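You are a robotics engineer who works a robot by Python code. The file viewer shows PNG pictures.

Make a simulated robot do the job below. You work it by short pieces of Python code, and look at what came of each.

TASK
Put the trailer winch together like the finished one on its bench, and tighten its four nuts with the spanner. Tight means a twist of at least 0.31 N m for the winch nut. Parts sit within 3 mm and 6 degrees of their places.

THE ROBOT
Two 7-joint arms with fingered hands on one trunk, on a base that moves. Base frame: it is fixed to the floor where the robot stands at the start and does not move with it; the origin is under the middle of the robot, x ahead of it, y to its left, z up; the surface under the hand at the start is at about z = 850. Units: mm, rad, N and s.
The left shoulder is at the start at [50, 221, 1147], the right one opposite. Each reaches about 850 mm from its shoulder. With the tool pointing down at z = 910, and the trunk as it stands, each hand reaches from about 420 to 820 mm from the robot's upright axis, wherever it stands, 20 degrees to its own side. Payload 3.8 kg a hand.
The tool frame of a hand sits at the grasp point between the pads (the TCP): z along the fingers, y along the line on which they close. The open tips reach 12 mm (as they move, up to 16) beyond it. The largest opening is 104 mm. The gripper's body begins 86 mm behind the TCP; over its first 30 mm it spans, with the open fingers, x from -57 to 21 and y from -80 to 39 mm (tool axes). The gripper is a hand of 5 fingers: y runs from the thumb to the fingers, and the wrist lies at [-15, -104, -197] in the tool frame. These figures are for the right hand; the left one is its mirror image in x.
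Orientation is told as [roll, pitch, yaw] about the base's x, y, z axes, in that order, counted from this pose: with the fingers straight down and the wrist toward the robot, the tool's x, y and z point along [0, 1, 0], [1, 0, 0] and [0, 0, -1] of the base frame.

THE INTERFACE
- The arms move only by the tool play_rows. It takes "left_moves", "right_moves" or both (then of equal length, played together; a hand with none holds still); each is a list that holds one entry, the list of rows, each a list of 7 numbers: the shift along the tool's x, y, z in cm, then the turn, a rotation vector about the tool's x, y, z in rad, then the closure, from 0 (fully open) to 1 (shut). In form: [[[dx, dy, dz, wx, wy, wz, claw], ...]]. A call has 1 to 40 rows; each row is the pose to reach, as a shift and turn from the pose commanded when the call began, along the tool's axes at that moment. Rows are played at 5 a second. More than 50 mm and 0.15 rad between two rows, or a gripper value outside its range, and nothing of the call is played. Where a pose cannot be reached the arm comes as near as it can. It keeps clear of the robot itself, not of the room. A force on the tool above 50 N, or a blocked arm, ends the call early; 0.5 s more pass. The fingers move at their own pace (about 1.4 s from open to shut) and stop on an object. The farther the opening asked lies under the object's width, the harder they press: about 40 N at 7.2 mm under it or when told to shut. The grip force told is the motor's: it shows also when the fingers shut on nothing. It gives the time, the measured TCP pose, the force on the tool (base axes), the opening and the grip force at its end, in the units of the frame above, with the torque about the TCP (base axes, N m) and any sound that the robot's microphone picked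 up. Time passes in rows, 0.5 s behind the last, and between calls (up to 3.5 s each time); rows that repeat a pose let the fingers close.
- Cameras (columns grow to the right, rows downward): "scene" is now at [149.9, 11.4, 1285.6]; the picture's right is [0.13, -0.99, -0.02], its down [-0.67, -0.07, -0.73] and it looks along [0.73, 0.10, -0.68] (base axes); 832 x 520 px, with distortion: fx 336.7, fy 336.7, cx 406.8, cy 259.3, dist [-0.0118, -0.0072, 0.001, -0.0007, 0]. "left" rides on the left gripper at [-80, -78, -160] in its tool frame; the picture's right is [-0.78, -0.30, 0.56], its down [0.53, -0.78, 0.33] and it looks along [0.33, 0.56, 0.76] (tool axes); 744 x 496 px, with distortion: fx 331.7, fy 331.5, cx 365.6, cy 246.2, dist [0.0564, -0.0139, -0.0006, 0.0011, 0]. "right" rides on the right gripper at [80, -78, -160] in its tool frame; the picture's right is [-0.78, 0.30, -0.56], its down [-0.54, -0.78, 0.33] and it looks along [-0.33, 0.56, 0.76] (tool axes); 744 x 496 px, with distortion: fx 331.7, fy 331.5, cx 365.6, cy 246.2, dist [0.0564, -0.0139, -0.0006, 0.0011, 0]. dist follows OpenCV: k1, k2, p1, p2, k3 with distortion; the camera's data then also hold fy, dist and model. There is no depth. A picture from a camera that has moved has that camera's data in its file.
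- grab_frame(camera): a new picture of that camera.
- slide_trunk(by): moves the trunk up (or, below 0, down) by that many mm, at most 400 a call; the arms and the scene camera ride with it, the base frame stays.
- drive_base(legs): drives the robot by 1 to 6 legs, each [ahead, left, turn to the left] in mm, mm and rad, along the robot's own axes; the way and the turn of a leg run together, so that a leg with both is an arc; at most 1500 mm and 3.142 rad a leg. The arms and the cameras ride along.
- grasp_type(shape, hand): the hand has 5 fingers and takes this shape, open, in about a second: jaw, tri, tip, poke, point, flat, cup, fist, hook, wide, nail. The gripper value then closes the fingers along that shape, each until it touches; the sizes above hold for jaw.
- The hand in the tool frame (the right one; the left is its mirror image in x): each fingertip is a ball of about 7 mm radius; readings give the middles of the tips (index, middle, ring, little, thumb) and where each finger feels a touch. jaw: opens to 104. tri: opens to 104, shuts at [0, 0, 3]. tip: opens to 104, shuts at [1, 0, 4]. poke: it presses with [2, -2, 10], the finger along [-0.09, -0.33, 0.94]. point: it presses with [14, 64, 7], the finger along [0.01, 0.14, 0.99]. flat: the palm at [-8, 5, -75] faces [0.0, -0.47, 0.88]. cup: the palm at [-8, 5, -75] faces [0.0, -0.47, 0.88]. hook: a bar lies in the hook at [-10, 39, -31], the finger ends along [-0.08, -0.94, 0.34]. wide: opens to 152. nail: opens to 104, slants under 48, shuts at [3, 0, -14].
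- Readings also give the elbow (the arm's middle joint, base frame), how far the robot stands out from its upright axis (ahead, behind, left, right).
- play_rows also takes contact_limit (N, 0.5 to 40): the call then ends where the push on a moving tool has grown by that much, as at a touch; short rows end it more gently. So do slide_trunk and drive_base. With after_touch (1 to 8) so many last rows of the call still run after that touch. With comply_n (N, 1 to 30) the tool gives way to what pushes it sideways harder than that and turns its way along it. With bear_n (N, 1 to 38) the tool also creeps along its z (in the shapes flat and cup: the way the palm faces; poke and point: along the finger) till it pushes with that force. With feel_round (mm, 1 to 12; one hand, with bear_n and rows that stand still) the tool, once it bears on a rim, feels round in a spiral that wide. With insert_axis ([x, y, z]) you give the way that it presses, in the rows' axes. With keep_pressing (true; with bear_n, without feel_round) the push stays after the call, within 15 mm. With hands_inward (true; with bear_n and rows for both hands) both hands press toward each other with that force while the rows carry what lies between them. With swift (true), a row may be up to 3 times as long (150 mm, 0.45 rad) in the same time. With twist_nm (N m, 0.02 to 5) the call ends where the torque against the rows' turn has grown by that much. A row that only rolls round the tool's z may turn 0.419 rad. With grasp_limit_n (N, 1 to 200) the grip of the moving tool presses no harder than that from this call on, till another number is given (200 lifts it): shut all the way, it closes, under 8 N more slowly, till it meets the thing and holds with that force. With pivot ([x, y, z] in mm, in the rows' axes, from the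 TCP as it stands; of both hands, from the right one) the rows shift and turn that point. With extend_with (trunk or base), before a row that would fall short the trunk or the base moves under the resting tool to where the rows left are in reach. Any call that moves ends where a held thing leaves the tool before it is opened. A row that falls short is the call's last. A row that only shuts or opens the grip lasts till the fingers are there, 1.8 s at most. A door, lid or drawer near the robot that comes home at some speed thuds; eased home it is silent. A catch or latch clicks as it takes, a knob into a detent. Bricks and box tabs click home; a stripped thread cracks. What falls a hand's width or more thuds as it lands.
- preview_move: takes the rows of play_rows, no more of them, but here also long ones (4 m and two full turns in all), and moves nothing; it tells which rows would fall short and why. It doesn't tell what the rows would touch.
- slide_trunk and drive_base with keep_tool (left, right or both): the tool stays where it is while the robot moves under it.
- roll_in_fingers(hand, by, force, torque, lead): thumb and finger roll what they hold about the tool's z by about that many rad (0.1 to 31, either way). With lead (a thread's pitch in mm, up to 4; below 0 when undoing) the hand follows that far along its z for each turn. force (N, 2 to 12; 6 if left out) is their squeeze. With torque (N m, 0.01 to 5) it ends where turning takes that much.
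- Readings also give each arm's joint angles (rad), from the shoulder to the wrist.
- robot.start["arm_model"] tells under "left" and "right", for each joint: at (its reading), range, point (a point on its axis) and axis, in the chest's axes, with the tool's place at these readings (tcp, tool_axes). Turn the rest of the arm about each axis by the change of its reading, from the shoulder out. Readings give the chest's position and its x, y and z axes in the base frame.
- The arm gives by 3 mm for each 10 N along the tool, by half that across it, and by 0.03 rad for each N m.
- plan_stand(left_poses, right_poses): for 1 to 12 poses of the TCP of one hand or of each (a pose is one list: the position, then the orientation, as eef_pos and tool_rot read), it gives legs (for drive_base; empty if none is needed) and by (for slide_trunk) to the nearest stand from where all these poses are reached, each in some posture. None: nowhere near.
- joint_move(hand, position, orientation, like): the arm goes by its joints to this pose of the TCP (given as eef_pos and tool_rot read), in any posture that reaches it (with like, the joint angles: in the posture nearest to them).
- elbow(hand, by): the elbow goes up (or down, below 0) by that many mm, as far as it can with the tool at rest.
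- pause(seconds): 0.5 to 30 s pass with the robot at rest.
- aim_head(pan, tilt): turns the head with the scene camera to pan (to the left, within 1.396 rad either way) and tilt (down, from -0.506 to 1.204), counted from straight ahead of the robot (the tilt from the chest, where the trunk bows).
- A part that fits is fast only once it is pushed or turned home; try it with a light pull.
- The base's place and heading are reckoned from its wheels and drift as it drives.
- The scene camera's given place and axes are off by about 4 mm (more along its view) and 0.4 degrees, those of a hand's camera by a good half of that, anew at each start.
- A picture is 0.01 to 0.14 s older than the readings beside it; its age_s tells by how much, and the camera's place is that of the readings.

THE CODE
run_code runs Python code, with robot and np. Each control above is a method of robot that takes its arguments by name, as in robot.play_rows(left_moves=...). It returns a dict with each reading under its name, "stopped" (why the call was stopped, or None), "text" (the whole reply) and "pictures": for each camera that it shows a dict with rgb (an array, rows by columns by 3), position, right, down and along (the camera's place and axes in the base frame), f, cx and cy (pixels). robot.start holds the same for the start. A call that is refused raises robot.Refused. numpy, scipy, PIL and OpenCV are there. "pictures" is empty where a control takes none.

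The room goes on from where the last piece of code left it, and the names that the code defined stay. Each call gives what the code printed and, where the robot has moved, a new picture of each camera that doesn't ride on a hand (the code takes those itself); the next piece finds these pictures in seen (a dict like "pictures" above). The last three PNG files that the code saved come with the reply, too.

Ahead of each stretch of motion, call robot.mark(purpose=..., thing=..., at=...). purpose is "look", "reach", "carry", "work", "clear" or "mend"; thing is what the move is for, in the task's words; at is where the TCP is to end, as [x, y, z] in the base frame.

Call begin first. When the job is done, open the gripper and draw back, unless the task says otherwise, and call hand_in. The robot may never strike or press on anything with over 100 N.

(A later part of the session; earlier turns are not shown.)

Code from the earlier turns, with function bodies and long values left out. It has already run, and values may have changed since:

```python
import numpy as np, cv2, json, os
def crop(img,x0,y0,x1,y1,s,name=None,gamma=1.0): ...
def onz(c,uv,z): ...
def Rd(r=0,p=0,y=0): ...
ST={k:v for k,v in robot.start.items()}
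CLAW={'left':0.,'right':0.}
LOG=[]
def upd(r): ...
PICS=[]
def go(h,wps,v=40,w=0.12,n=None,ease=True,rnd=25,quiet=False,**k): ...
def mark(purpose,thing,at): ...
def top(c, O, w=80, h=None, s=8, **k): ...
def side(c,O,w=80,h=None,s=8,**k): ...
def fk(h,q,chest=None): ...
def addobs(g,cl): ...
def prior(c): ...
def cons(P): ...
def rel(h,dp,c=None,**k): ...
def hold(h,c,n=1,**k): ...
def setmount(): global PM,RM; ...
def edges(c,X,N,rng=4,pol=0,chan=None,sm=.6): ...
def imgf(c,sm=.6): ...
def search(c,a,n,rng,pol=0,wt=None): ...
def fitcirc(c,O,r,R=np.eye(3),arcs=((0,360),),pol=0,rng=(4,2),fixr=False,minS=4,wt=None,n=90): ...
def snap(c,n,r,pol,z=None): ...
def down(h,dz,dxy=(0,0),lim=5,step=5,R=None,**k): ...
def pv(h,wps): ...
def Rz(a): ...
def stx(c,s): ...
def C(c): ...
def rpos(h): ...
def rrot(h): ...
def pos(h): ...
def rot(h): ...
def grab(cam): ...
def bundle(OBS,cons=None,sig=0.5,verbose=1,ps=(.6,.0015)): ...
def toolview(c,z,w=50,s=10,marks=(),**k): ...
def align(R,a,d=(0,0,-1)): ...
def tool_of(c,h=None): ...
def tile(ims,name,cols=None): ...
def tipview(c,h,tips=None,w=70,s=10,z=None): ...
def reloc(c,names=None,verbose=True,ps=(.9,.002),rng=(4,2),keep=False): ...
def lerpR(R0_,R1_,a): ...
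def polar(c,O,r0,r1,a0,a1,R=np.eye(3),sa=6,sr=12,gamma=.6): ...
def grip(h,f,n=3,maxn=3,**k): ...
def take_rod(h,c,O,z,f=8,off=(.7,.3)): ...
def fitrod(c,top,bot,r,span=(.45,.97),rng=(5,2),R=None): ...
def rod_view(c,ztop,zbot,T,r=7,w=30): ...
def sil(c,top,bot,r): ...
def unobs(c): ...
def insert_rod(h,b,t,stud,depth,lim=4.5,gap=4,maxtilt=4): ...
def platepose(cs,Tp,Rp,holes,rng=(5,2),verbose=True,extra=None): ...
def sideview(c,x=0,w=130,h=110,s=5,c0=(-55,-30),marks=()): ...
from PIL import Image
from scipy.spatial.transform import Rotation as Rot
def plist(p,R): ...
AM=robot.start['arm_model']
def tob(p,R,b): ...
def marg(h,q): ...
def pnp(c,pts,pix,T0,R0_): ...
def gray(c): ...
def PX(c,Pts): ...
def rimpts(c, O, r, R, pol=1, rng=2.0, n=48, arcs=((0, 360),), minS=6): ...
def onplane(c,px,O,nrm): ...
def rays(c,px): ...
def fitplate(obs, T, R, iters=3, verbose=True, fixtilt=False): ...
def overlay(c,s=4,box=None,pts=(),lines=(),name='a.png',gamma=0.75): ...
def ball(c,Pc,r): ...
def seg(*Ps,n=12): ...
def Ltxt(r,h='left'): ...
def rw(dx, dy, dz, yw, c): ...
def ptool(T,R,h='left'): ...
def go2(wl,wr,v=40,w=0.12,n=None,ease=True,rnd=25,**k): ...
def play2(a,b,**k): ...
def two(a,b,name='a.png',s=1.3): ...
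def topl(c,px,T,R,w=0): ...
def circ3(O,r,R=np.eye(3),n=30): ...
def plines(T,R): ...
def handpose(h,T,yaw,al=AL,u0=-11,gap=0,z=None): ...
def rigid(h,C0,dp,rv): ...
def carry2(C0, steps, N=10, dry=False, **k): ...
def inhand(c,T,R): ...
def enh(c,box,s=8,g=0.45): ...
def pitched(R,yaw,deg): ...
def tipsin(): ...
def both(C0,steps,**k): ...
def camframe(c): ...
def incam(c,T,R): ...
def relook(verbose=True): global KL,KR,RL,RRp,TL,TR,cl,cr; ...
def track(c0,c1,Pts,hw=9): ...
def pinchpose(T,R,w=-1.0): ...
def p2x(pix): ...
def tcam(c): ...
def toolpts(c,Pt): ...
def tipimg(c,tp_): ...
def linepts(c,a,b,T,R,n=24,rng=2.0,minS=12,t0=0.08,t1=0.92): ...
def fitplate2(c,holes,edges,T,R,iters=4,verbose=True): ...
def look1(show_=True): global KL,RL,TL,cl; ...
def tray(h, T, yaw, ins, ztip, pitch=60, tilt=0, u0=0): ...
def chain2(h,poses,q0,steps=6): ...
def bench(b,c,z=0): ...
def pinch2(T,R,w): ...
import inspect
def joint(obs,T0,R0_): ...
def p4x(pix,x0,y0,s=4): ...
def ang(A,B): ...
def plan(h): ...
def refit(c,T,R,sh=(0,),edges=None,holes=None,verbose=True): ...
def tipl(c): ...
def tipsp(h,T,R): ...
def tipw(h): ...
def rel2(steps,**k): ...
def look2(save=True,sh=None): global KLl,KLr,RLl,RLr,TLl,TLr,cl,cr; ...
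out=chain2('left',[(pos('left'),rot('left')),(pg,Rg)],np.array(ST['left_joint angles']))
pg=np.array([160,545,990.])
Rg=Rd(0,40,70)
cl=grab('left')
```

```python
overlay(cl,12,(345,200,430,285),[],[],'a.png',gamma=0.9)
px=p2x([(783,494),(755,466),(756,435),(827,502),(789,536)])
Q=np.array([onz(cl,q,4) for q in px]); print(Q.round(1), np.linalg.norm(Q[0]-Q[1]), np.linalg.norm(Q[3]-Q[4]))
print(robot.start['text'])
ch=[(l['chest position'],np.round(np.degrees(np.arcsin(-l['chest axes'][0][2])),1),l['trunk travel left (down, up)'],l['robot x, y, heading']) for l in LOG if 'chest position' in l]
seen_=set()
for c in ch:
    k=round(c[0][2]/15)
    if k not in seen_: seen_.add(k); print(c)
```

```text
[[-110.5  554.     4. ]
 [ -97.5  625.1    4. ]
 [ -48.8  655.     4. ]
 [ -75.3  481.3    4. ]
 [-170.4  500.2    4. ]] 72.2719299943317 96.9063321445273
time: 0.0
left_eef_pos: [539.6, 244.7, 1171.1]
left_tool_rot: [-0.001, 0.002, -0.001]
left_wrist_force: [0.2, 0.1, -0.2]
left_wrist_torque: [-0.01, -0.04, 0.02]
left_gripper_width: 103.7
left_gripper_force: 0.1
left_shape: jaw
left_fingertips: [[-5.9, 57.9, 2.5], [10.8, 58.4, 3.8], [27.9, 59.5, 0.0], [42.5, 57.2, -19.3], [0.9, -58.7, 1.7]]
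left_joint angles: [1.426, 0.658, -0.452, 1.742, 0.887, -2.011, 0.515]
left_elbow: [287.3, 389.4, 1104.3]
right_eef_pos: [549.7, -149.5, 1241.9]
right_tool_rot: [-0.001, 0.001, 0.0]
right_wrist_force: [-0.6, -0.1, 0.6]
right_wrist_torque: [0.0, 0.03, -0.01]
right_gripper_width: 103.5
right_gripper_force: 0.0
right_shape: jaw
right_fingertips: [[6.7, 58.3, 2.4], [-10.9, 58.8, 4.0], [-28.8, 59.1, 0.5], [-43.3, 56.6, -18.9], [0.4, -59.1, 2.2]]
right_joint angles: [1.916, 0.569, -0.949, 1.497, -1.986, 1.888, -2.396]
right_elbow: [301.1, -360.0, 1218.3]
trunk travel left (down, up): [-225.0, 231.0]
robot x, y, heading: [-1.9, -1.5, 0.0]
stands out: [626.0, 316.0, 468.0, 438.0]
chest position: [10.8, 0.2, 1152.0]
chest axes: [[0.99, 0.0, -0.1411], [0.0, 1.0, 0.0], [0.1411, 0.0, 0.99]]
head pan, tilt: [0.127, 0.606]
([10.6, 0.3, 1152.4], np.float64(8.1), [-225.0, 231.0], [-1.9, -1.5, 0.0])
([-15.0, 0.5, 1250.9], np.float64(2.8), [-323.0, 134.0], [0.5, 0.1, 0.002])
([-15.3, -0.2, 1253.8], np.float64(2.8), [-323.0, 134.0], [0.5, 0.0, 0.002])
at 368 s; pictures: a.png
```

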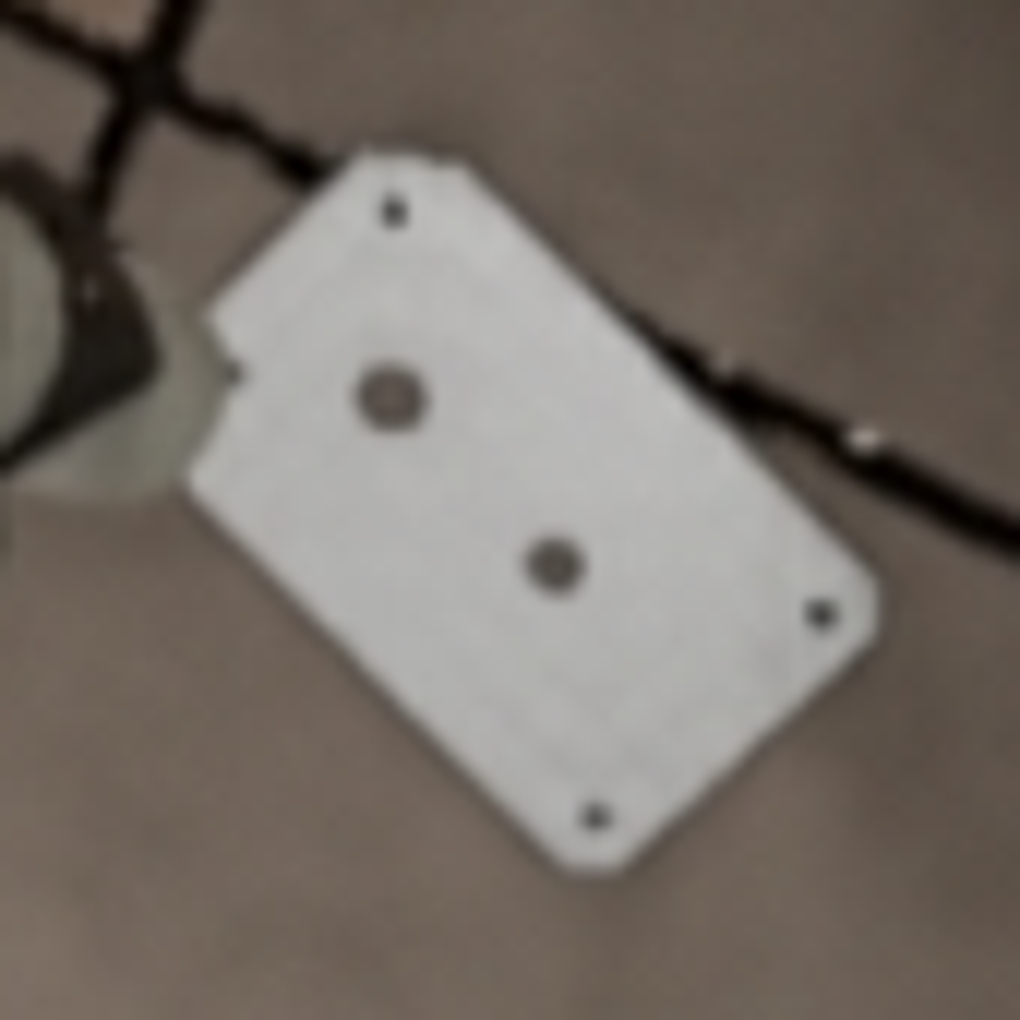

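```python
from scipy.optimize import minimize
rg=np.array(AM['left']['range'])
def chest_at(bow,x=70,z=928): 
    return (np.array([x,0,z]),Rot.from_euler('y',bow,degrees=True).as_matrix())
for bow in(15,20,30):
    ch=chest_at(bow)
    for nm,t in(('tcp',[0,0,0]),('pinch',[0,0,4]),('open middle',[11,59,4]),('flat',[10,106,-19])):
        best=None; rs=np.random.RandomState(1)
        for k in range(6):
            s=minimize(lambda q:(lambda a:(a[0]+a[1]@np.array(t))[2])(fk('left',q,ch)),rs.uniform(rg[:,0],rg[:,1]),bounds=rg)
            if best is None or s.fun<best.fun: best=s
        a=fk('left',best.x,ch); print(bow,nm,(a[0]+a[1]@np.array(t)).round(1),best.x.round(2))
print([ (c['id'],c['cam'],np.round(C(c)['along'],1).tolist()) for c in PICS if c['cam']=='scene'][:14])
```

```text
15 tcp [108.3 221.1  71.6] [ 0.17  0.05 -0.46  0.19 -2.42 -0.09  2.39]
15 pinch [108.3 221.1  68. ] [ 0.24  0.1  -1.39  0.19 -2.15 -0.11  2.33]
15 open middle [108.3 221.1  36. ] [ 0.23  0.1  -1.28  0.19 -2.69  0.08 -1.2 ]
15 flat [108.3 221.1  19.5] [ 0.24  0.1  -1.34  0.19 -2.01 -0.17 -0.3 ]
20 tcp [107.3 221.1  68.3] [ 0.32  0.1  -1.3   0.19 -1.69 -0.14  2.19]
20 pinch [107.3 221.1  64.7] [ 0.29  0.08 -0.9   0.19 -1.68 -0.15  2.24]
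20 open middle [107.3 221.1  32.7] [ 0.32  0.1  -1.33  0.19 -2.74  0.07 -0.7 ]
20 flat [107.3 221.1  16.2] [ 0.33  0.1  -1.35  0.19 -1.8  -0.18 -0.33]
30 tcp [104.4 221.1  62. ] [ 0.5   0.1  -1.36  0.19 -2.05 -0.11  2.26]
30 pinch [104.4 221.1  58.5] [ 0.51  0.1  -1.41  0.19 -2.27 -0.11  2.37]
30 open middle [104.4 221.1  26.4] [ 0.56  0.1  -1.92  0.19 -2.7   0.09 -1.36]
30 flat [104.4 221.1   9.9] [ 0.5   0.1  -1.34  0.19 -1.8  -0.18 -0.33]
[(5, 'scene', [0.7, 0.1, -0.7]), (8, 'scene', [0.7, 0.1, -0.7]), (17, 'scene', [0.7, 0.1, -0.7]), (19, 'scene', [0.7, 0.1, -0.7]), (24, 'scene', [0.7, 0.1, -0.7]), (26, 'scene', [0.7, 0.1, -0.7]), (27, 'scene', [0.8, 0.1, -0.6]), (30, 'scene', [0.8, 0.1, -0.6]), (32, 'scene', [0.8, 0.1, -0.6]), (34, 'scene', [0.8, 0.1, -0.6]), (46, 'scene', [0.8, 0.1, -0.6]), (50, 'scene', [0.8, 0.1, -0.6]), (60, 'scene', [0.8, 0.1, -0.6]), (65, 'scene', [0.8, 0.1, -0.6])]
at 368 s; pictures: none, as the robot has not moved
```

```python
import time as _t
t0=_t.time()
res=[]
for z in(95,88,82):
    for (dx,dy) in((0,0),(35,0),(0,35),(35,35)):
        r=robot.plan_stand(left_poses=[[150+dx,103+310+dy,z,0,np.radians(28),1.57]])
        print(z,dx,dy,r['text'].replace('\n',' | '))
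print(_t.time()-t0)
```

```text
95 0 0 legs: [[-75.0, 0.0, 0.0]] | by: -300.0
95 35 0 legs: [] | by: -300.0
95 0 35 legs: [[-75.0, 75.0, 0.0]] | by: -300.0
95 35 35 legs: [[-75.0, 75.0, 0.0]] | by: -300.0
88 0 0 legs: [[-150.0, 150.0, 0.0], [0.0, 0.0, -0.524]] | by: -300.0
88 35 0 legs: [[-75.0, 75.0, 0.0], [0.0, 0.0, -0.262]] | by: -300.0
88 0 35 legs: [[-75.0, 75.0, 0.0]] | by: -300.0
88 35 35 legs: [[-150.0, 300.0, 0.0], [0.0, 0.0, -1.047]] | by: -300.0
82 0 0 legs: None | by: None
82 35 0 legs: None | by: None
82 0 35 legs: None | by: None
82 35 35 legs: None | by: None
5.539965391159058
at 370 s; pictures: scene
```

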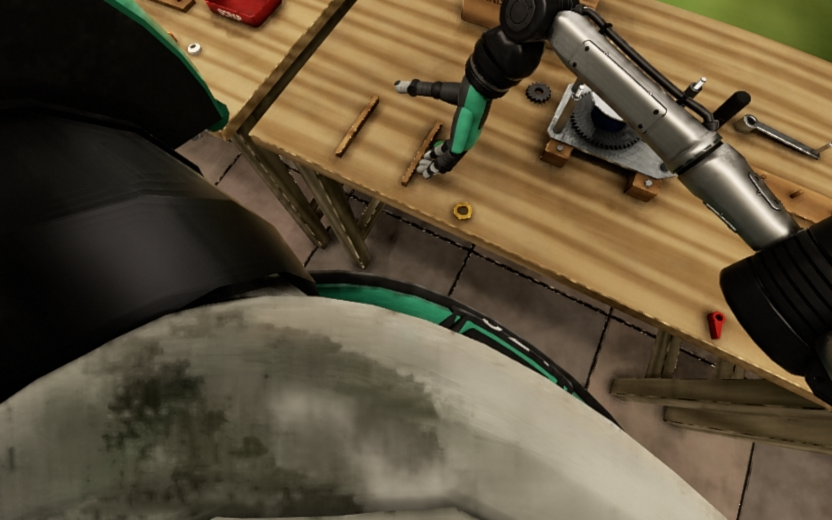

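```python
def views(pt,minside=40):
    out=[]
    for c in PICS:
        try:
            cc=C(c); d=np.array(pt)-np.array(cc['position'])
            if d@np.array(cc['along'])<50: continue
            q=PX(c,np.array([pt]))[0]; H,W=c['rgb'].shape[:2]
            if minside<q[0]<W-minside and minside<q[1]<H-minside: out.append((round(float(np.linalg.norm(d))),c['id'],c['cam'],q.round().tolist()))
        except Exception as e: pass
    return sorted(out)
for nm,pt in(('ring',[423.6,-423.5,855]),('open',[571,-398,855]),('crank',[750,-150,865]),('lefttable',[450,900,850]),('righttable',[600,-1000,850])): print(nm,views(pt)[:8])
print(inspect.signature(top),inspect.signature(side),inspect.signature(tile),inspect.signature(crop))
```

```text
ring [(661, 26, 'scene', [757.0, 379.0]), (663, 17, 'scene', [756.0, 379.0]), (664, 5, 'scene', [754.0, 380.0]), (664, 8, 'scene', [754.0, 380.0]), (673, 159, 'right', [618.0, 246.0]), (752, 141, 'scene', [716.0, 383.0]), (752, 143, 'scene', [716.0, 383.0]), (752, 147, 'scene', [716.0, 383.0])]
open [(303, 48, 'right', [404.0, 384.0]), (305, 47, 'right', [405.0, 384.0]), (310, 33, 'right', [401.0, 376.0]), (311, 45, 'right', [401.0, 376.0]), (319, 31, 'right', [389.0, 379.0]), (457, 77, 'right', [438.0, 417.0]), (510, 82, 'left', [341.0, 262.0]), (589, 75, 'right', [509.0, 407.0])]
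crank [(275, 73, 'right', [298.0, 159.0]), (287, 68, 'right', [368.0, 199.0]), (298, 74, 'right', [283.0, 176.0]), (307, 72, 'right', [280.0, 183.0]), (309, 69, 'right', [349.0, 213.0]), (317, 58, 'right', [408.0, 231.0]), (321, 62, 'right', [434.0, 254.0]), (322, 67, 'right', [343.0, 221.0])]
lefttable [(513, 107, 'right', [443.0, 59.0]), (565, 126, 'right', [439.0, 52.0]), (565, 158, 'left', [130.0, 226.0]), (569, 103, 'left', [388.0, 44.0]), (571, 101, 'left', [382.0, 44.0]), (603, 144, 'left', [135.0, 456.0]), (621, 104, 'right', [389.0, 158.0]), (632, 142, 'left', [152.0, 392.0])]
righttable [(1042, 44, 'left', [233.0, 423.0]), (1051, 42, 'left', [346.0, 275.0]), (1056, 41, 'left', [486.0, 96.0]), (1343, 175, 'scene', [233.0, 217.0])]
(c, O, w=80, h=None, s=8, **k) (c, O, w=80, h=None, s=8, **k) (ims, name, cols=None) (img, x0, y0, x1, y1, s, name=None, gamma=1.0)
at 370 s; pictures: none, as the robot has not moved
```

```python
B=np.array([-0.5,102.8,0])
for nm,q in (('wheel l',(918,513)),('wheel a',(935,478)),('wheel b',(972,448)),('wheel c',(1005,440)),('wheel d',(1062,455)),('shell1',(905,590)),('shell2',(893,700)),('shell3',(1040,468)),('shell4',(1180,520)),('shell5',(1300,600)),('shell6',(1338,690)),('estop',(1029,573))):
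    print(nm,[(onz(cl,p2x([q])[0],z)-B).round(0).tolist() for z in(0,100,200,300)])
c=PICS[159]; overlay(c,2,None,[],[],'a.png')
c=PICS[48]; overlay(c,2,None,[],[],'b.png')
```

```text
wheel l [[2.0, 240.0, 0.0], [23.0, 259.0, 100.0], [44.0, 277.0, 200.0], [66.0, 295.0, 300.0]]
wheel a [[68.0, 255.0, 0.0], [84.0, 272.0, 100.0], [99.0, 290.0, 200.0], [115.0, 307.0, 300.0]]
wheel b [[144.0, 239.0, 0.0], [153.0, 258.0, 100.0], [162.0, 276.0, 200.0], [171.0, 294.0, 300.0]]
wheel c [[183.0, 206.0, 0.0], [189.0, 227.0, 100.0], [195.0, 249.0, 200.0], [200.0, 270.0, 300.0]]
wheel d [[213.0, 122.0, 0.0], [216.0, 150.0, 100.0], [219.0, 179.0, 200.0], [222.0, 207.0, 300.0]]
shell1 [[-128.0, 172.0, 0.0], [-95.0, 197.0, 100.0], [-63.0, 221.0, 200.0], [-30.0, 245.0, 300.0]]
shell2 [[-320.0, 59.0, 0.0], [-271.0, 93.0, 100.0], [-222.0, 127.0, 200.0], [-173.0, 161.0, 300.0]]
shell3 [[177.0, 134.0, 0.0], [183.0, 162.0, 100.0], [190.0, 189.0, 200.0], [196.0, 217.0, 300.0]]
shell4 [[228.0, -80.0, 0.0], [230.0, -34.0, 100.0], [232.0, 12.0, 200.0], [233.0, 58.0, 300.0]]
shell5 [[225.0, -288.0, 0.0], [227.0, -225.0, 100.0], [229.0, -161.0, 200.0], [231.0, -97.0, 300.0]]
shell6 [[145.0, -427.0, 0.0], [154.0, -351.0, 100.0], [163.0, -275.0, 200.0], [172.0, -200.0, 300.0]]
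estop [[25.0, 33.0, 0.0], [44.0, 69.0, 100.0], [63.0, 105.0, 200.0], [83.0, 142.0, 300.0]]
at 370 s; pictures: a.png, b.png
```

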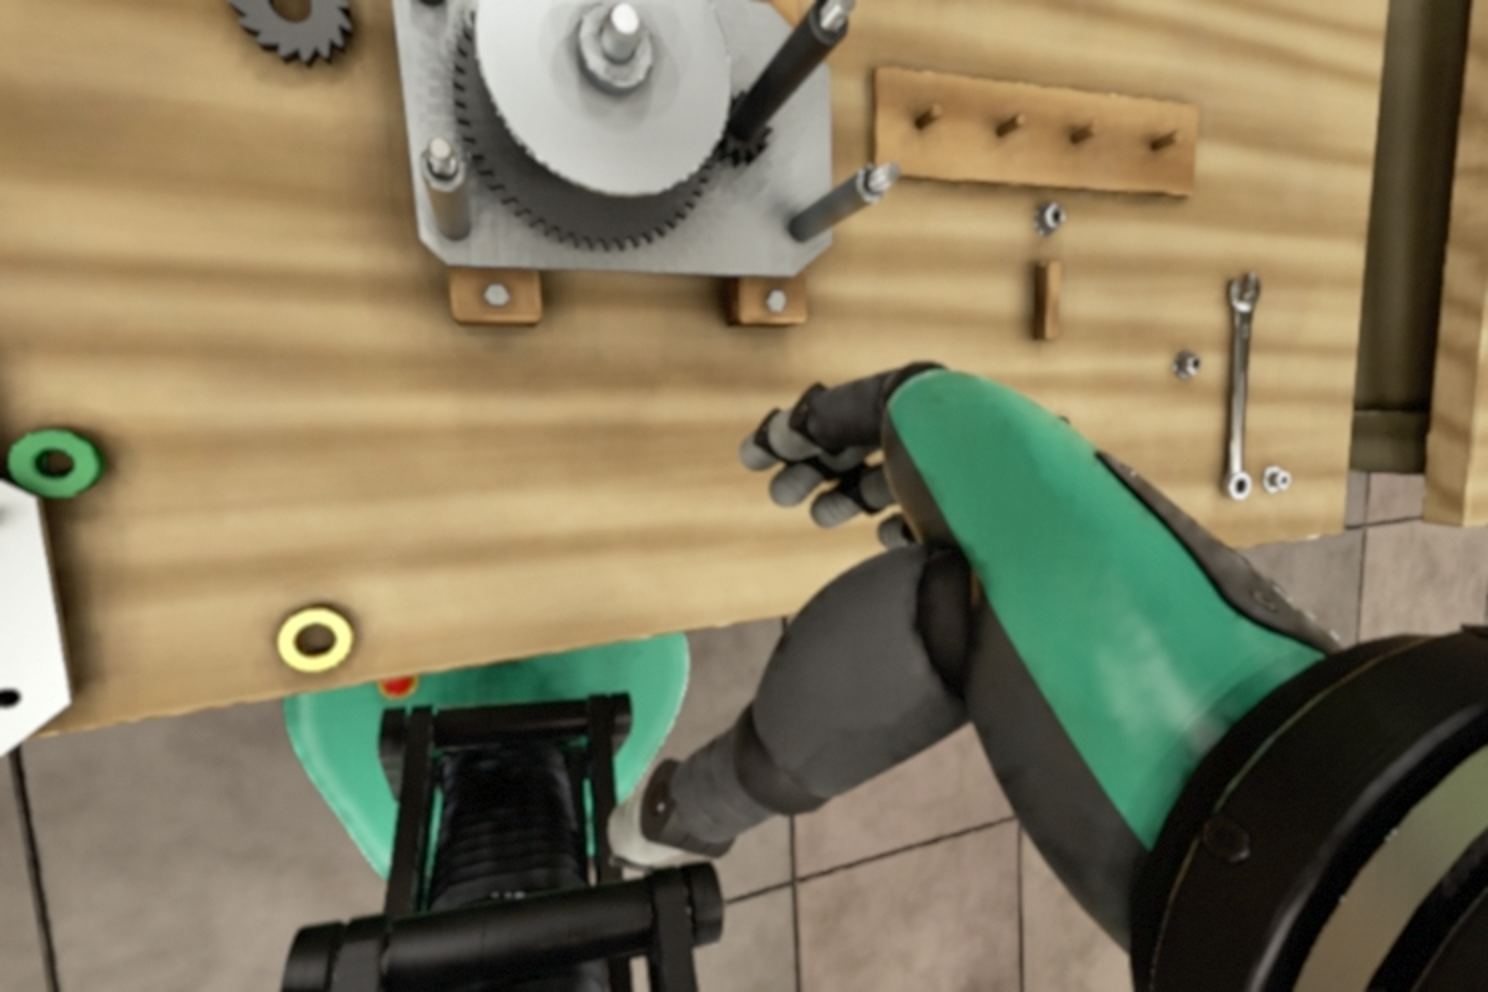

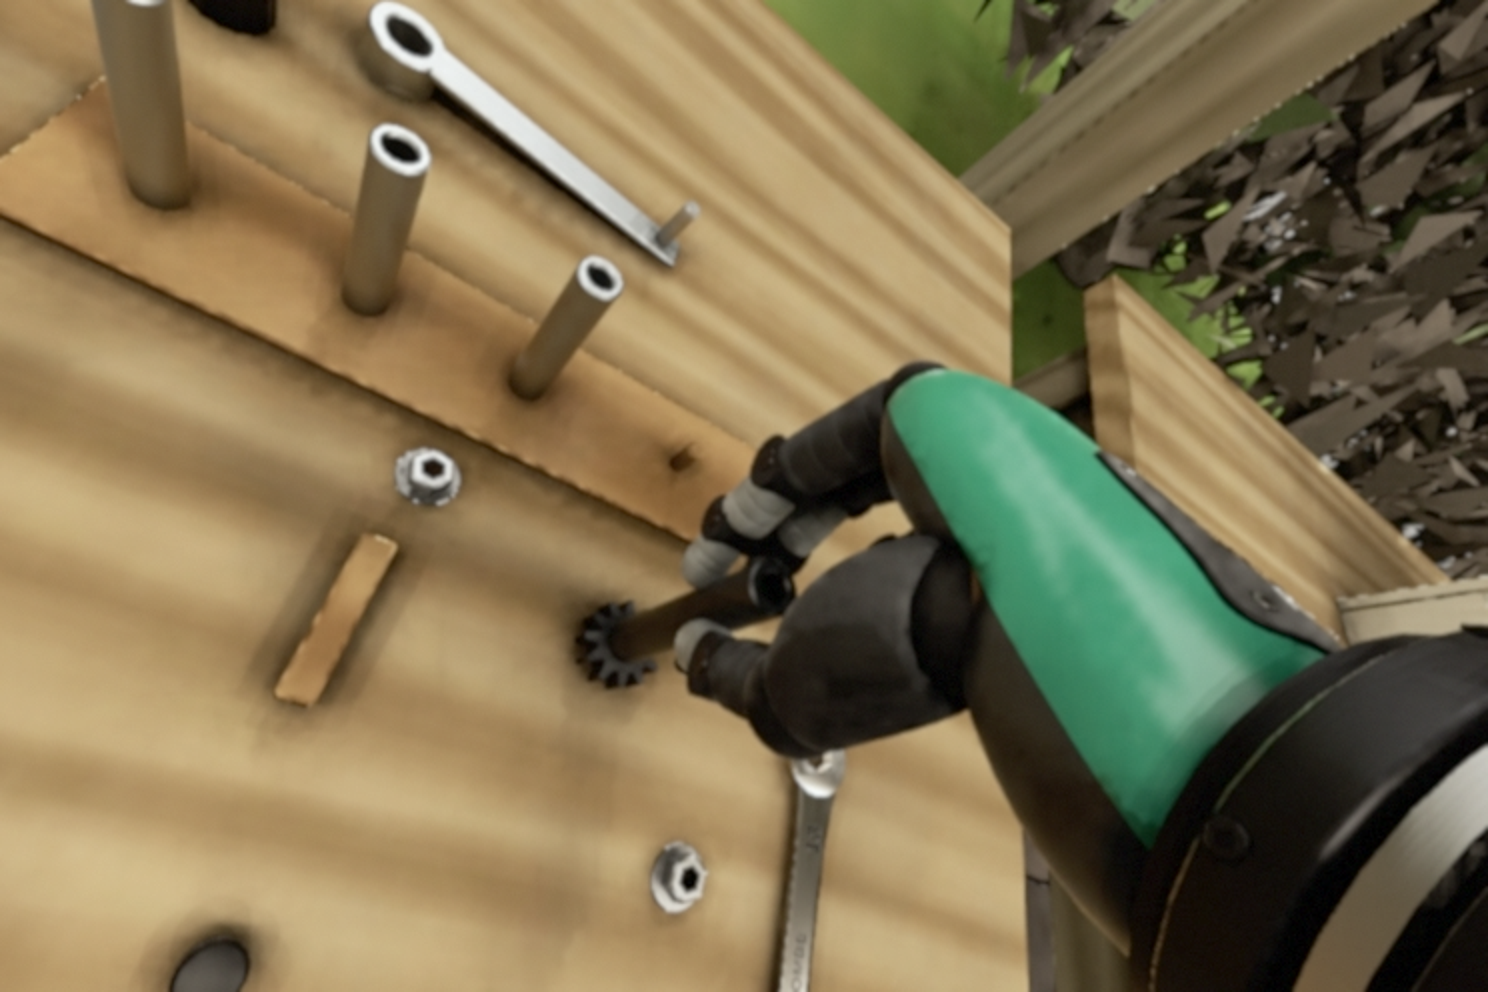

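```python
ringp=np.array([423.6,-423.5,855]); openp=np.array([571,-398,855.])
mid=(ringp+openp)/2
for yaw in(-80.2,99.8):
    pl=[(pos('right'),rot('right')),(pos('right')+[0,-30,70],rot('right')),(np.array([430,-100,1060.]),Rd(0,15,-60 if yaw<0 else 0)),(np.r_[mid[:2],920],Rd(0,0,yaw)),(np.r_[mid[:2],844],Rd(0,0,yaw))]
    out=chain2('right',pl,np.array(ST['right_joint angles']))
    for (e,q),(p,R) in zip(out,pl): print(p.round(0),round(e,1),q.round(2),round(marg('right',q),2))
    if yaw<0: print(pv('right',pl[1:]))
```

```text
[365. 332. 931.] 0.0 [ 1.12 -0.04 -1.34  1.26  1.43 -1.38  2.69] 0.31
[ 365.  302. 1001.] 0.0 [ 0.97 -0.05 -0.99  1.44  1.21 -1.72  2.74] 0.27
[ 430. -100. 1060.] 0.0 [ 1.89  0.93 -1.78  2.04  1.39 -1.71  2.12] 0.3
[ 497. -411.  920.] 0.0 [ 1.68  1.14 -2.03  1.48  0.98 -1.34  1.93] 0.54
[ 497. -411.  844.] 0.0 [ 1.52  1.04 -2.06  1.34  0.96 -1.19  2.02] 0.5
every row is in reach
[365. 332. 931.] 0.0 [ 1.12 -0.04 -1.34  1.26  1.43 -1.38  2.69] 0.31
[ 365.  302. 1001.] 0.0 [ 0.97 -0.05 -0.99  1.44  1.21 -1.72  2.74] 0.27
[ 430. -100. 1060.] 0.0 [ 1.46  1.1  -1.3   2.1   1.25 -1.5   0.98] 0.41
[ 497. -411.  920.] 24.2 [ 1.32  0.73 -1.13  0.19  1.77 -1.79 -2.29] 0.16
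[ 497. -411.  844.] 39.5 [ 1.17  0.7  -1.02  0.19  1.72 -1.66 -2.35] 0.16
at 372 s; pictures: scene
```

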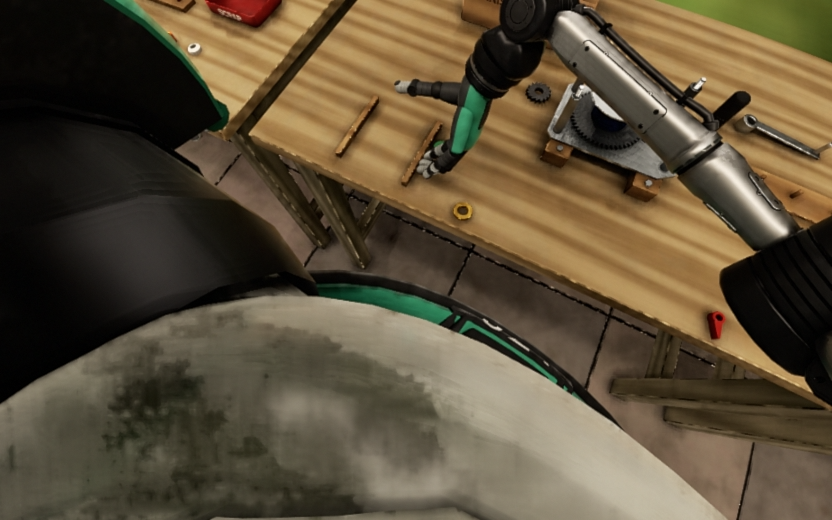

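```python
mark('mend','spanner',np.r_[mid[:2],845])
upd(robot.aim_head(pan=-0.3,tilt=0.75))
pl=[(pos('right')+[0,-30,70],rot('right'),0),(np.array([400,-60,1040.]),Rd(0,20,-70),0),(np.array([385,-405,940.]),Rd(0,0,-80),0)]
print(pv('right',[p[:2] for p in pl]))
r=go('right',pl,v=42,w=0.13,grasp_limit_n=5)
upd(robot.grasp_type(shape='nail',hand='right')); CLAW['right']=0
cr=grab('right'); overlay(cr,2,None,[],[],'a.png',gamma=0.9)
a=top(cr,np.r_[ringp[:2],856],50,50,12); b=top(cr,np.r_[openp[:2]-[10,2],855],50,50,12); tile([a,b],'b.png')
```

```text
every row is in reach
right t 378.2 pos [384.9, -403.9, 941.9] rot [  0.1  -0.1 -79.9] F [1.5, 0.4, -0.1] T [0.01, 0.01, 0.01] w 96.9 g 0.1 stopped None
   | right joints allow a turn about the tool's z of: [1.396, -1.396]
at 379 s; pictures: scene, a.png, b.png
```

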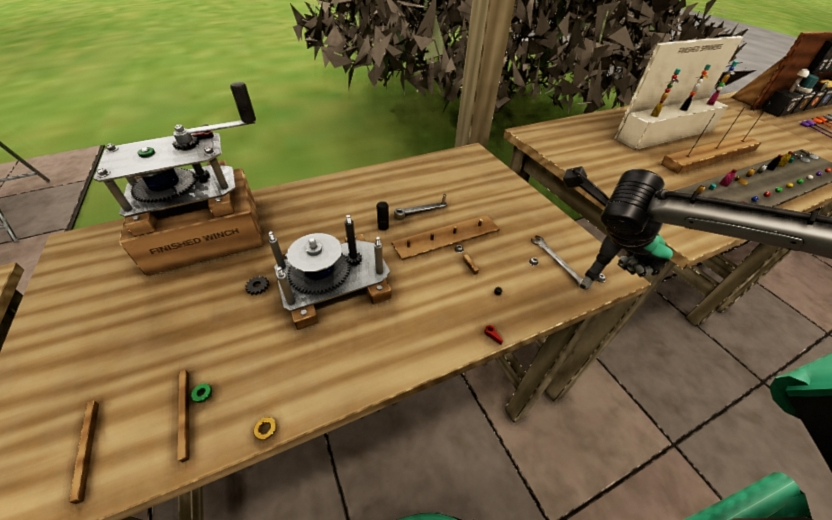

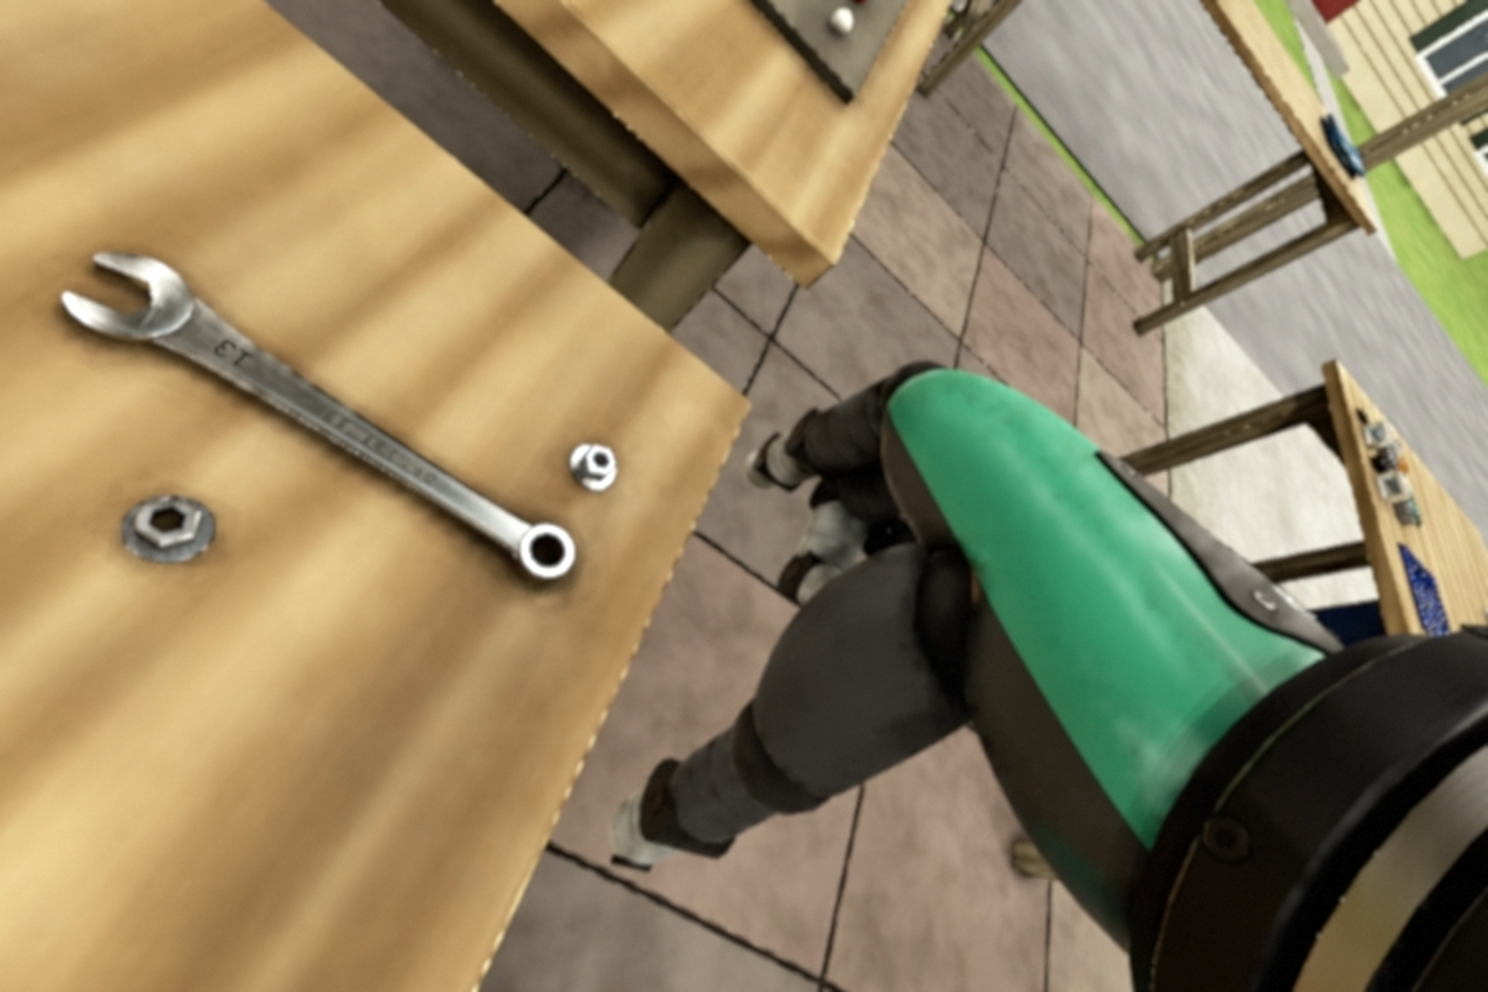

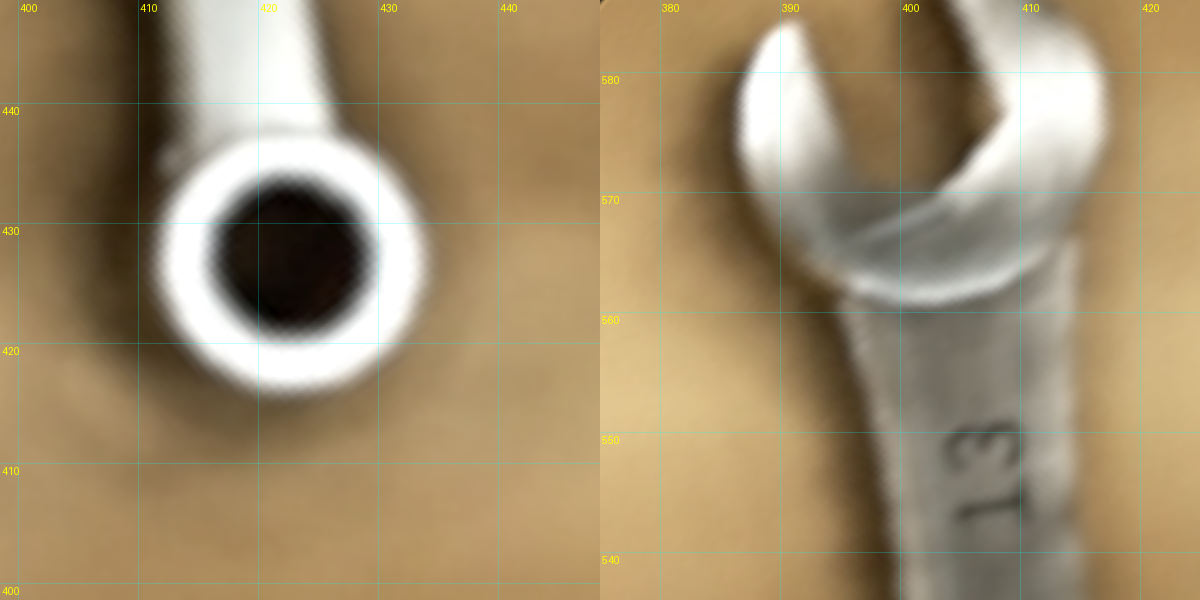

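```python
a=overlay(cr,14,(245,250,305,305),[],[],None,gamma=1.0); b=overlay(cr,9,(22,115,122,200),[],[],None,gamma=1.0); c_=overlay(cr,14,(272,208,322,263),[],[],None,gamma=1.0)
tile([Image.fromarray(a),Image.fromarray(b)],'a.png')
Image.fromarray(c_).save('c.png')
print(camframe(cr)[0])
cs=grab('scene'); overlay(cs,3,(500,10,832,230),[],[],'b.png',gamma=0.9)
```

```text
[ 450.71 -311.55 1101.6 ]
at 381 s; pictures: a.png, c.png, b.png
```

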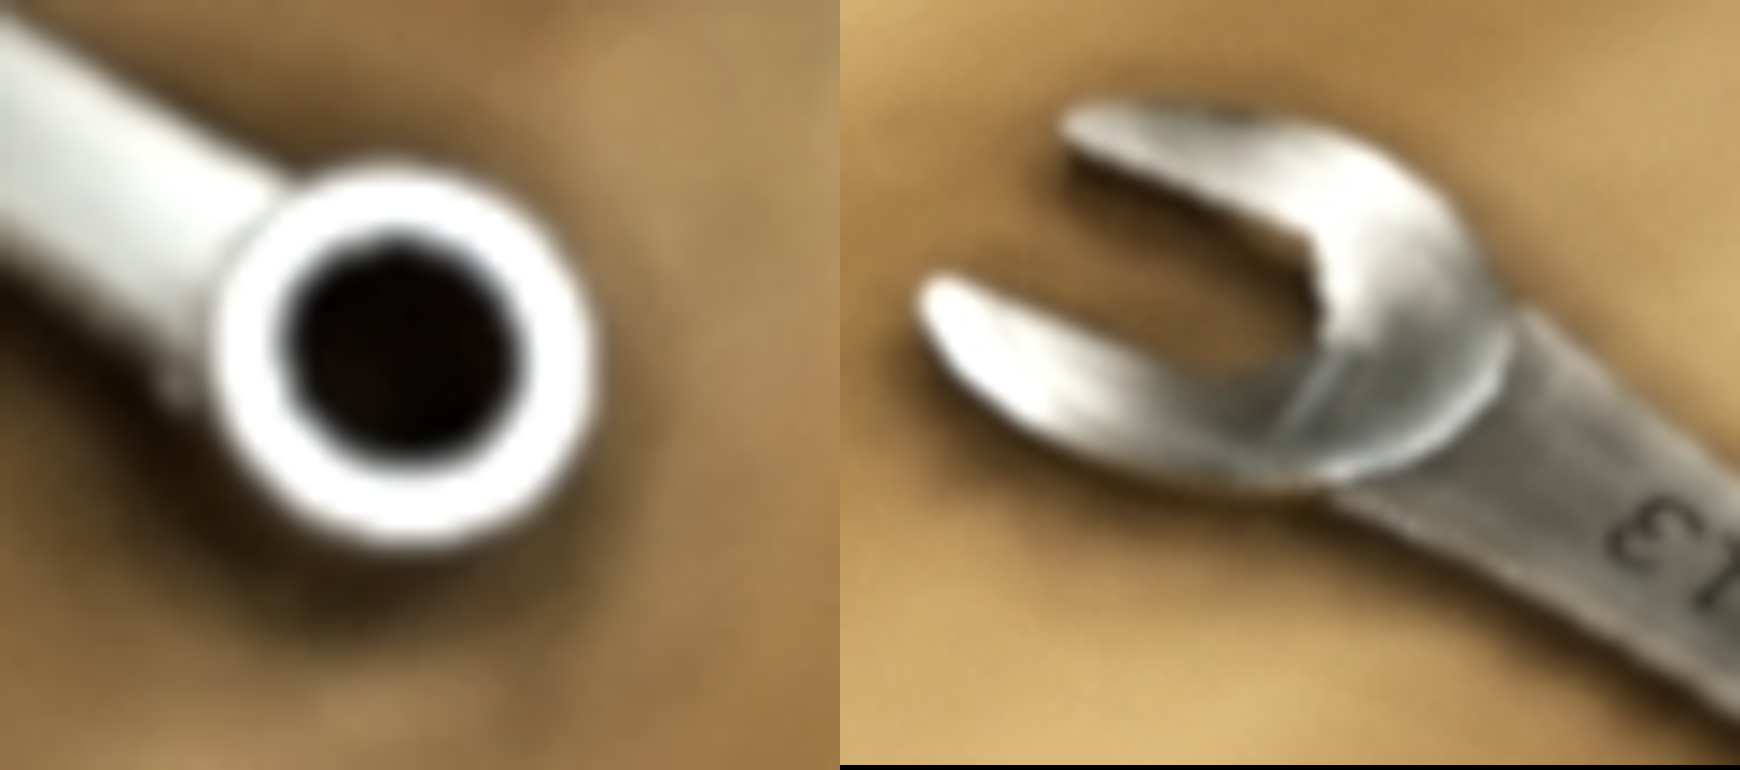

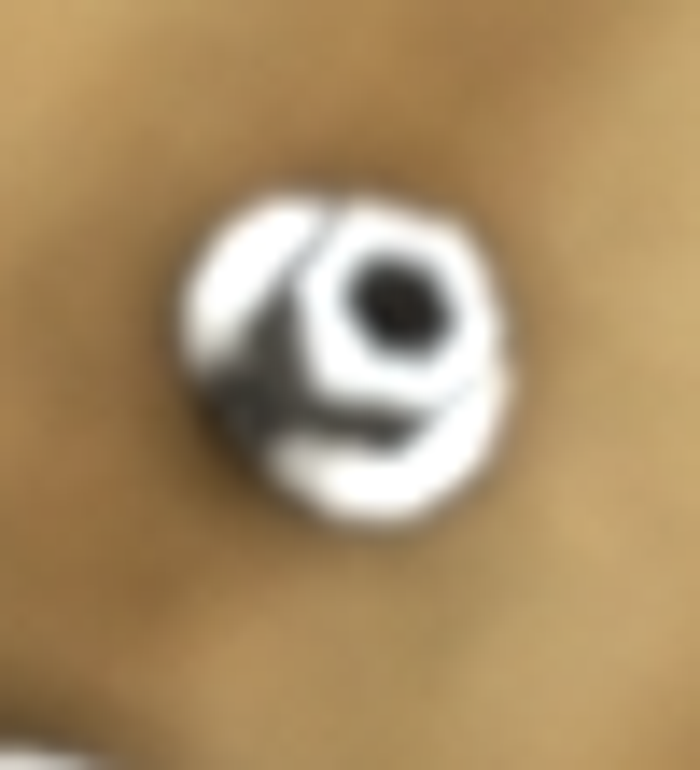

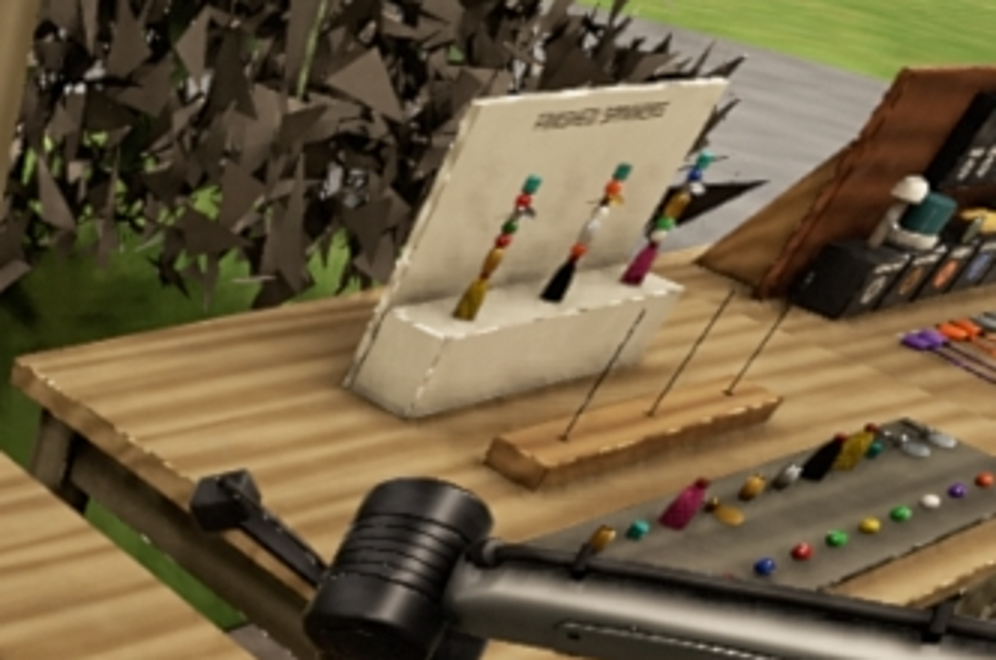

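```python
ringp=np.array([427.3,-422.5,855]); openp=np.array([575.5,-399.5,855.]); ax=(openp-ringp)/np.linalg.norm(openp-ringp)
SPAN0=(ringp.copy(),openp.copy())
g=ringp+ax*76; yw=np.degrees(np.arctan2(ax[1],ax[0]))-90; print(g,yw)
r=go('right',[(np.r_[g[:2]-[15,2],900],Rd(0,0,yw),0.6),(np.r_[g[:2],864],Rd(0,0,yw),0.73)],v=30)
r=hold('right',0.73,2); print(r['right_fingertips'])
cr=grab('right'); overlay(cr,4,(200,150,500,400),[([pos('right')+rot('right')@np.array(t) for t in (ST['right_fingertips'][0],ST['right_fingertips'][4])],(0,255,255))],[(seg(ringp,openp),(255,0,0))],'a.png',gamma=0.9)
top(cr,np.r_[g[:2],855],70,70,12).save('b.png')
```

```text
[ 502.4  -410.84  855.  ] -81.17831865579247
right t 385.1 pos [502.5, -409.4, 864.0] rot [ -0.1   0.1 -81.1] F [-0.6, -0.1, 0.1] T [0.01, -0.05, -0.02] w 31.1 g 0.1 stopped None
   | right joints allow a turn about the tool's z of: [1.047, -1.222]
right t 385.6 pos [502.4, -409.4, 864.1] rot [ -0.1   0.1 -81.1] F [-0.6, 0.4, -0.9] T [0.02, 0.0, -0.01] w 28.1 g 0.1 stopped None
   | left_mean force: [-0.13, -0.01, 0.01]
   | right_mean force: [-0.01, 0.22, 0.31]
   | right joints allow a turn about the tool's z of: [1.047, -1.222]
[[2.5, 21.3, -13.9], [-9.2, -4.0, -46.7], [-24.9, -7.1, -55.0], [-37.5, -7.7, -61.2], [2.2, -21.8, -14.8]]
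at 386 s; pictures: scene, a.png, b.png
```

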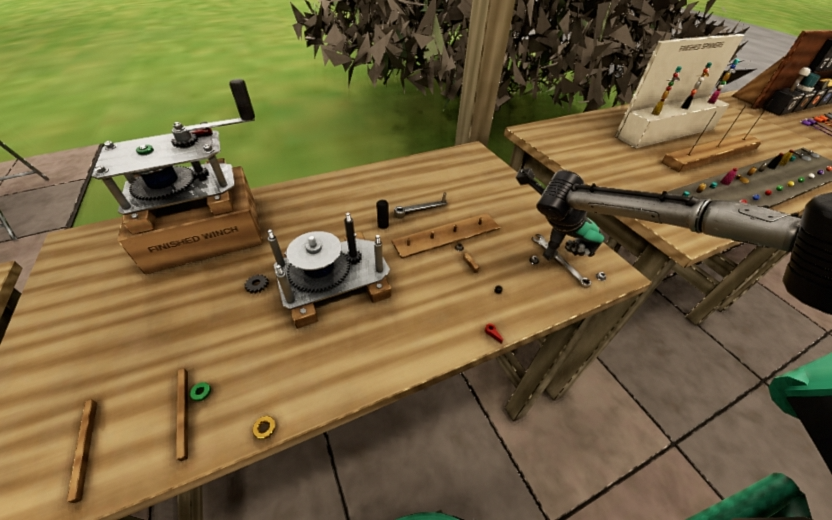

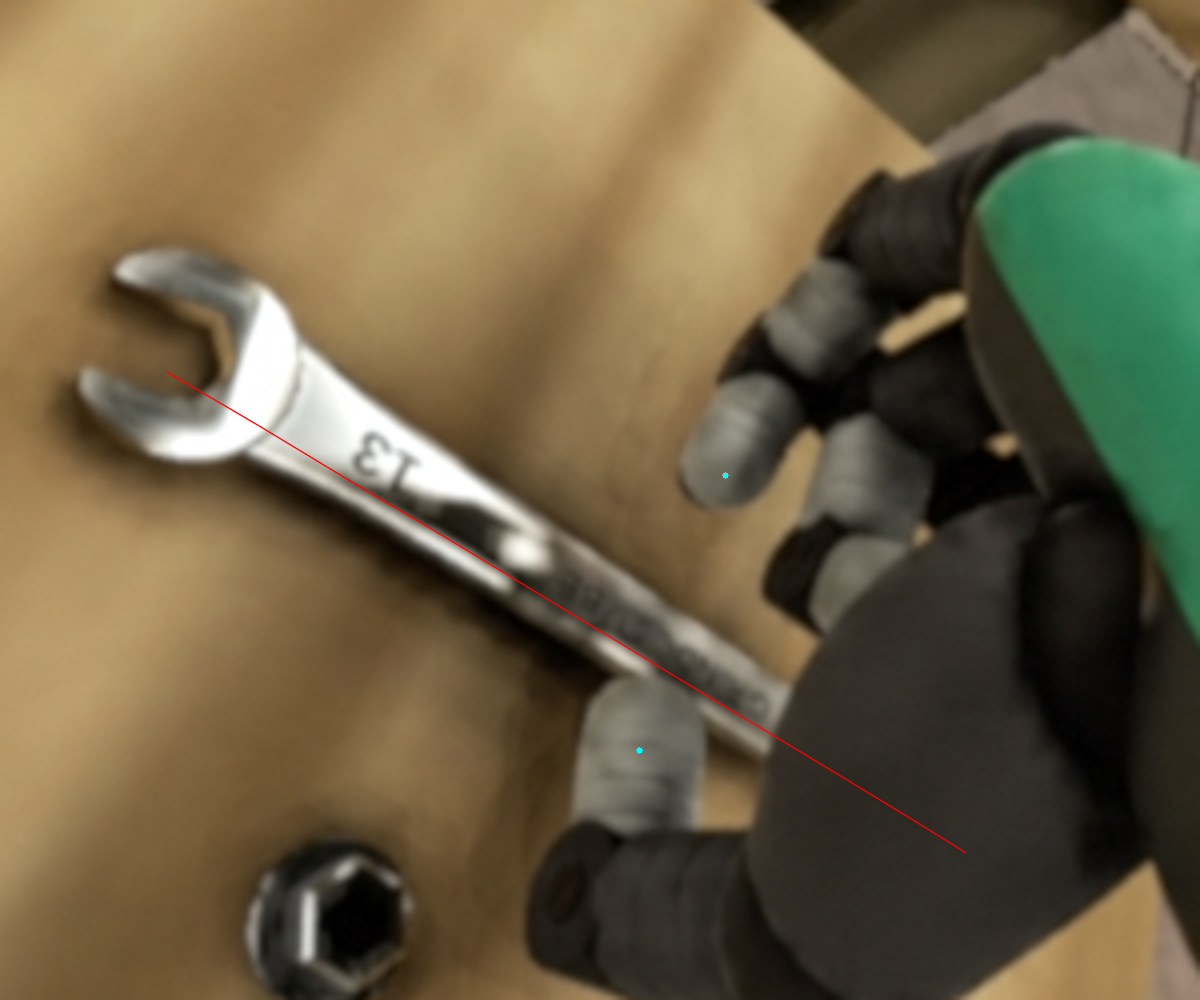

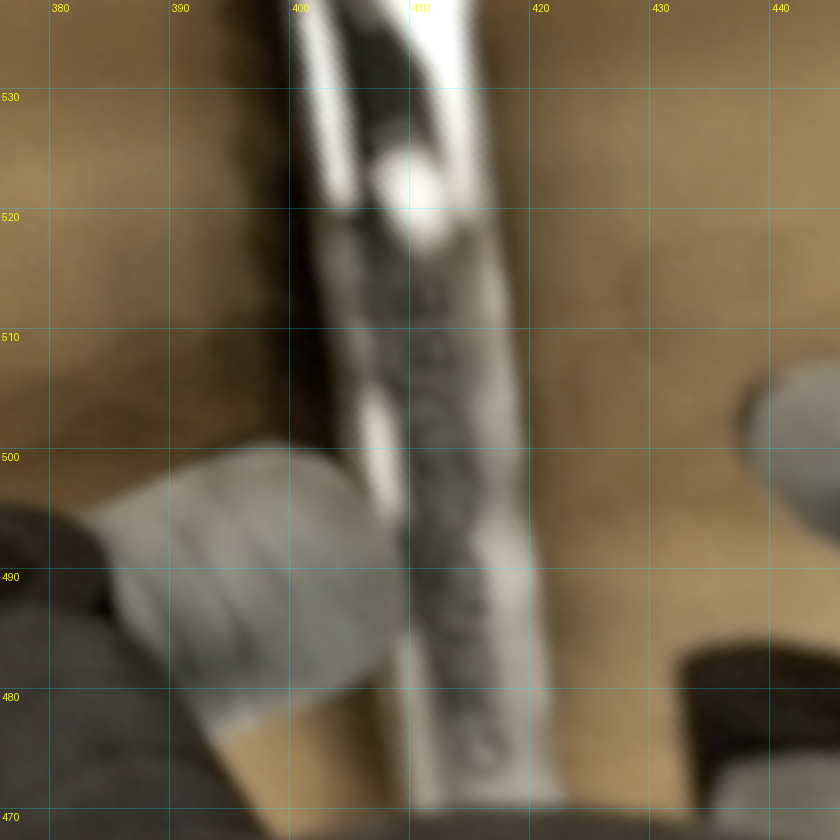

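```python
r=down('right',23,(0,-2.4),lim=3,step=4,R=Rd(0,0,-82.4))
r=hold('right',1,6,grasp_limit_n=8,bear_n=3); print(r['right_fingertips'])
cr=grab('right'); overlay(cr,4,(200,150,500,400),[],[],'a.png',gamma=0.9)
```

```text
right t 389.6 pos [503.1, -413.4, 842.4] rot [ -0.1   0.1 -82.4] F [1.0, -0.2, 0.5] T [-0.02, 0.02, 0.0] w 27.8 g 0.0 stopped stopped in row 6 (right hand): the force on the tool changed by as much as was asked; the commanded pose now lies on the row's line, as far along as the tool got
   | right_touch: [[6.5, 16.6, -6.8], -, -, -, -]
   | right joints allow a turn about the tool's z of: [0.873, -1.222]
   | stopped in row 6 (right hand): the force on the tool changed by as much as was asked; the commanded pose now lies on the row's line, as far along as the tool got
right t 391.9 pos [502.9, -413.1, 842.8] rot [ -0.1   0.  -82.4] F [0.0, -0.4, 3.8] T [-0.01, -0.02, -0.05] w 8.0 g 4.9 stopped None
   | left_mean force: [0.33, -0.1, -0.14]
   | right_mean force: [-0.38, 0.09, 3.19]
   | right_touch: [[4.3, 5.9, -10.5], -, -, -, [2.5, -7.7, -11.7]]
   | right joints allow a turn about the tool's z of: [0.873, -1.222]
[[4.4, 9.8, -14.7], [-9.2, -4.1, -53.8], [-25.4, -5.5, -60.9], [-36.2, -7.7, -66.4], [3.4, -14.0, -14.9]]
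at 392 s; pictures: scene, a.png
```

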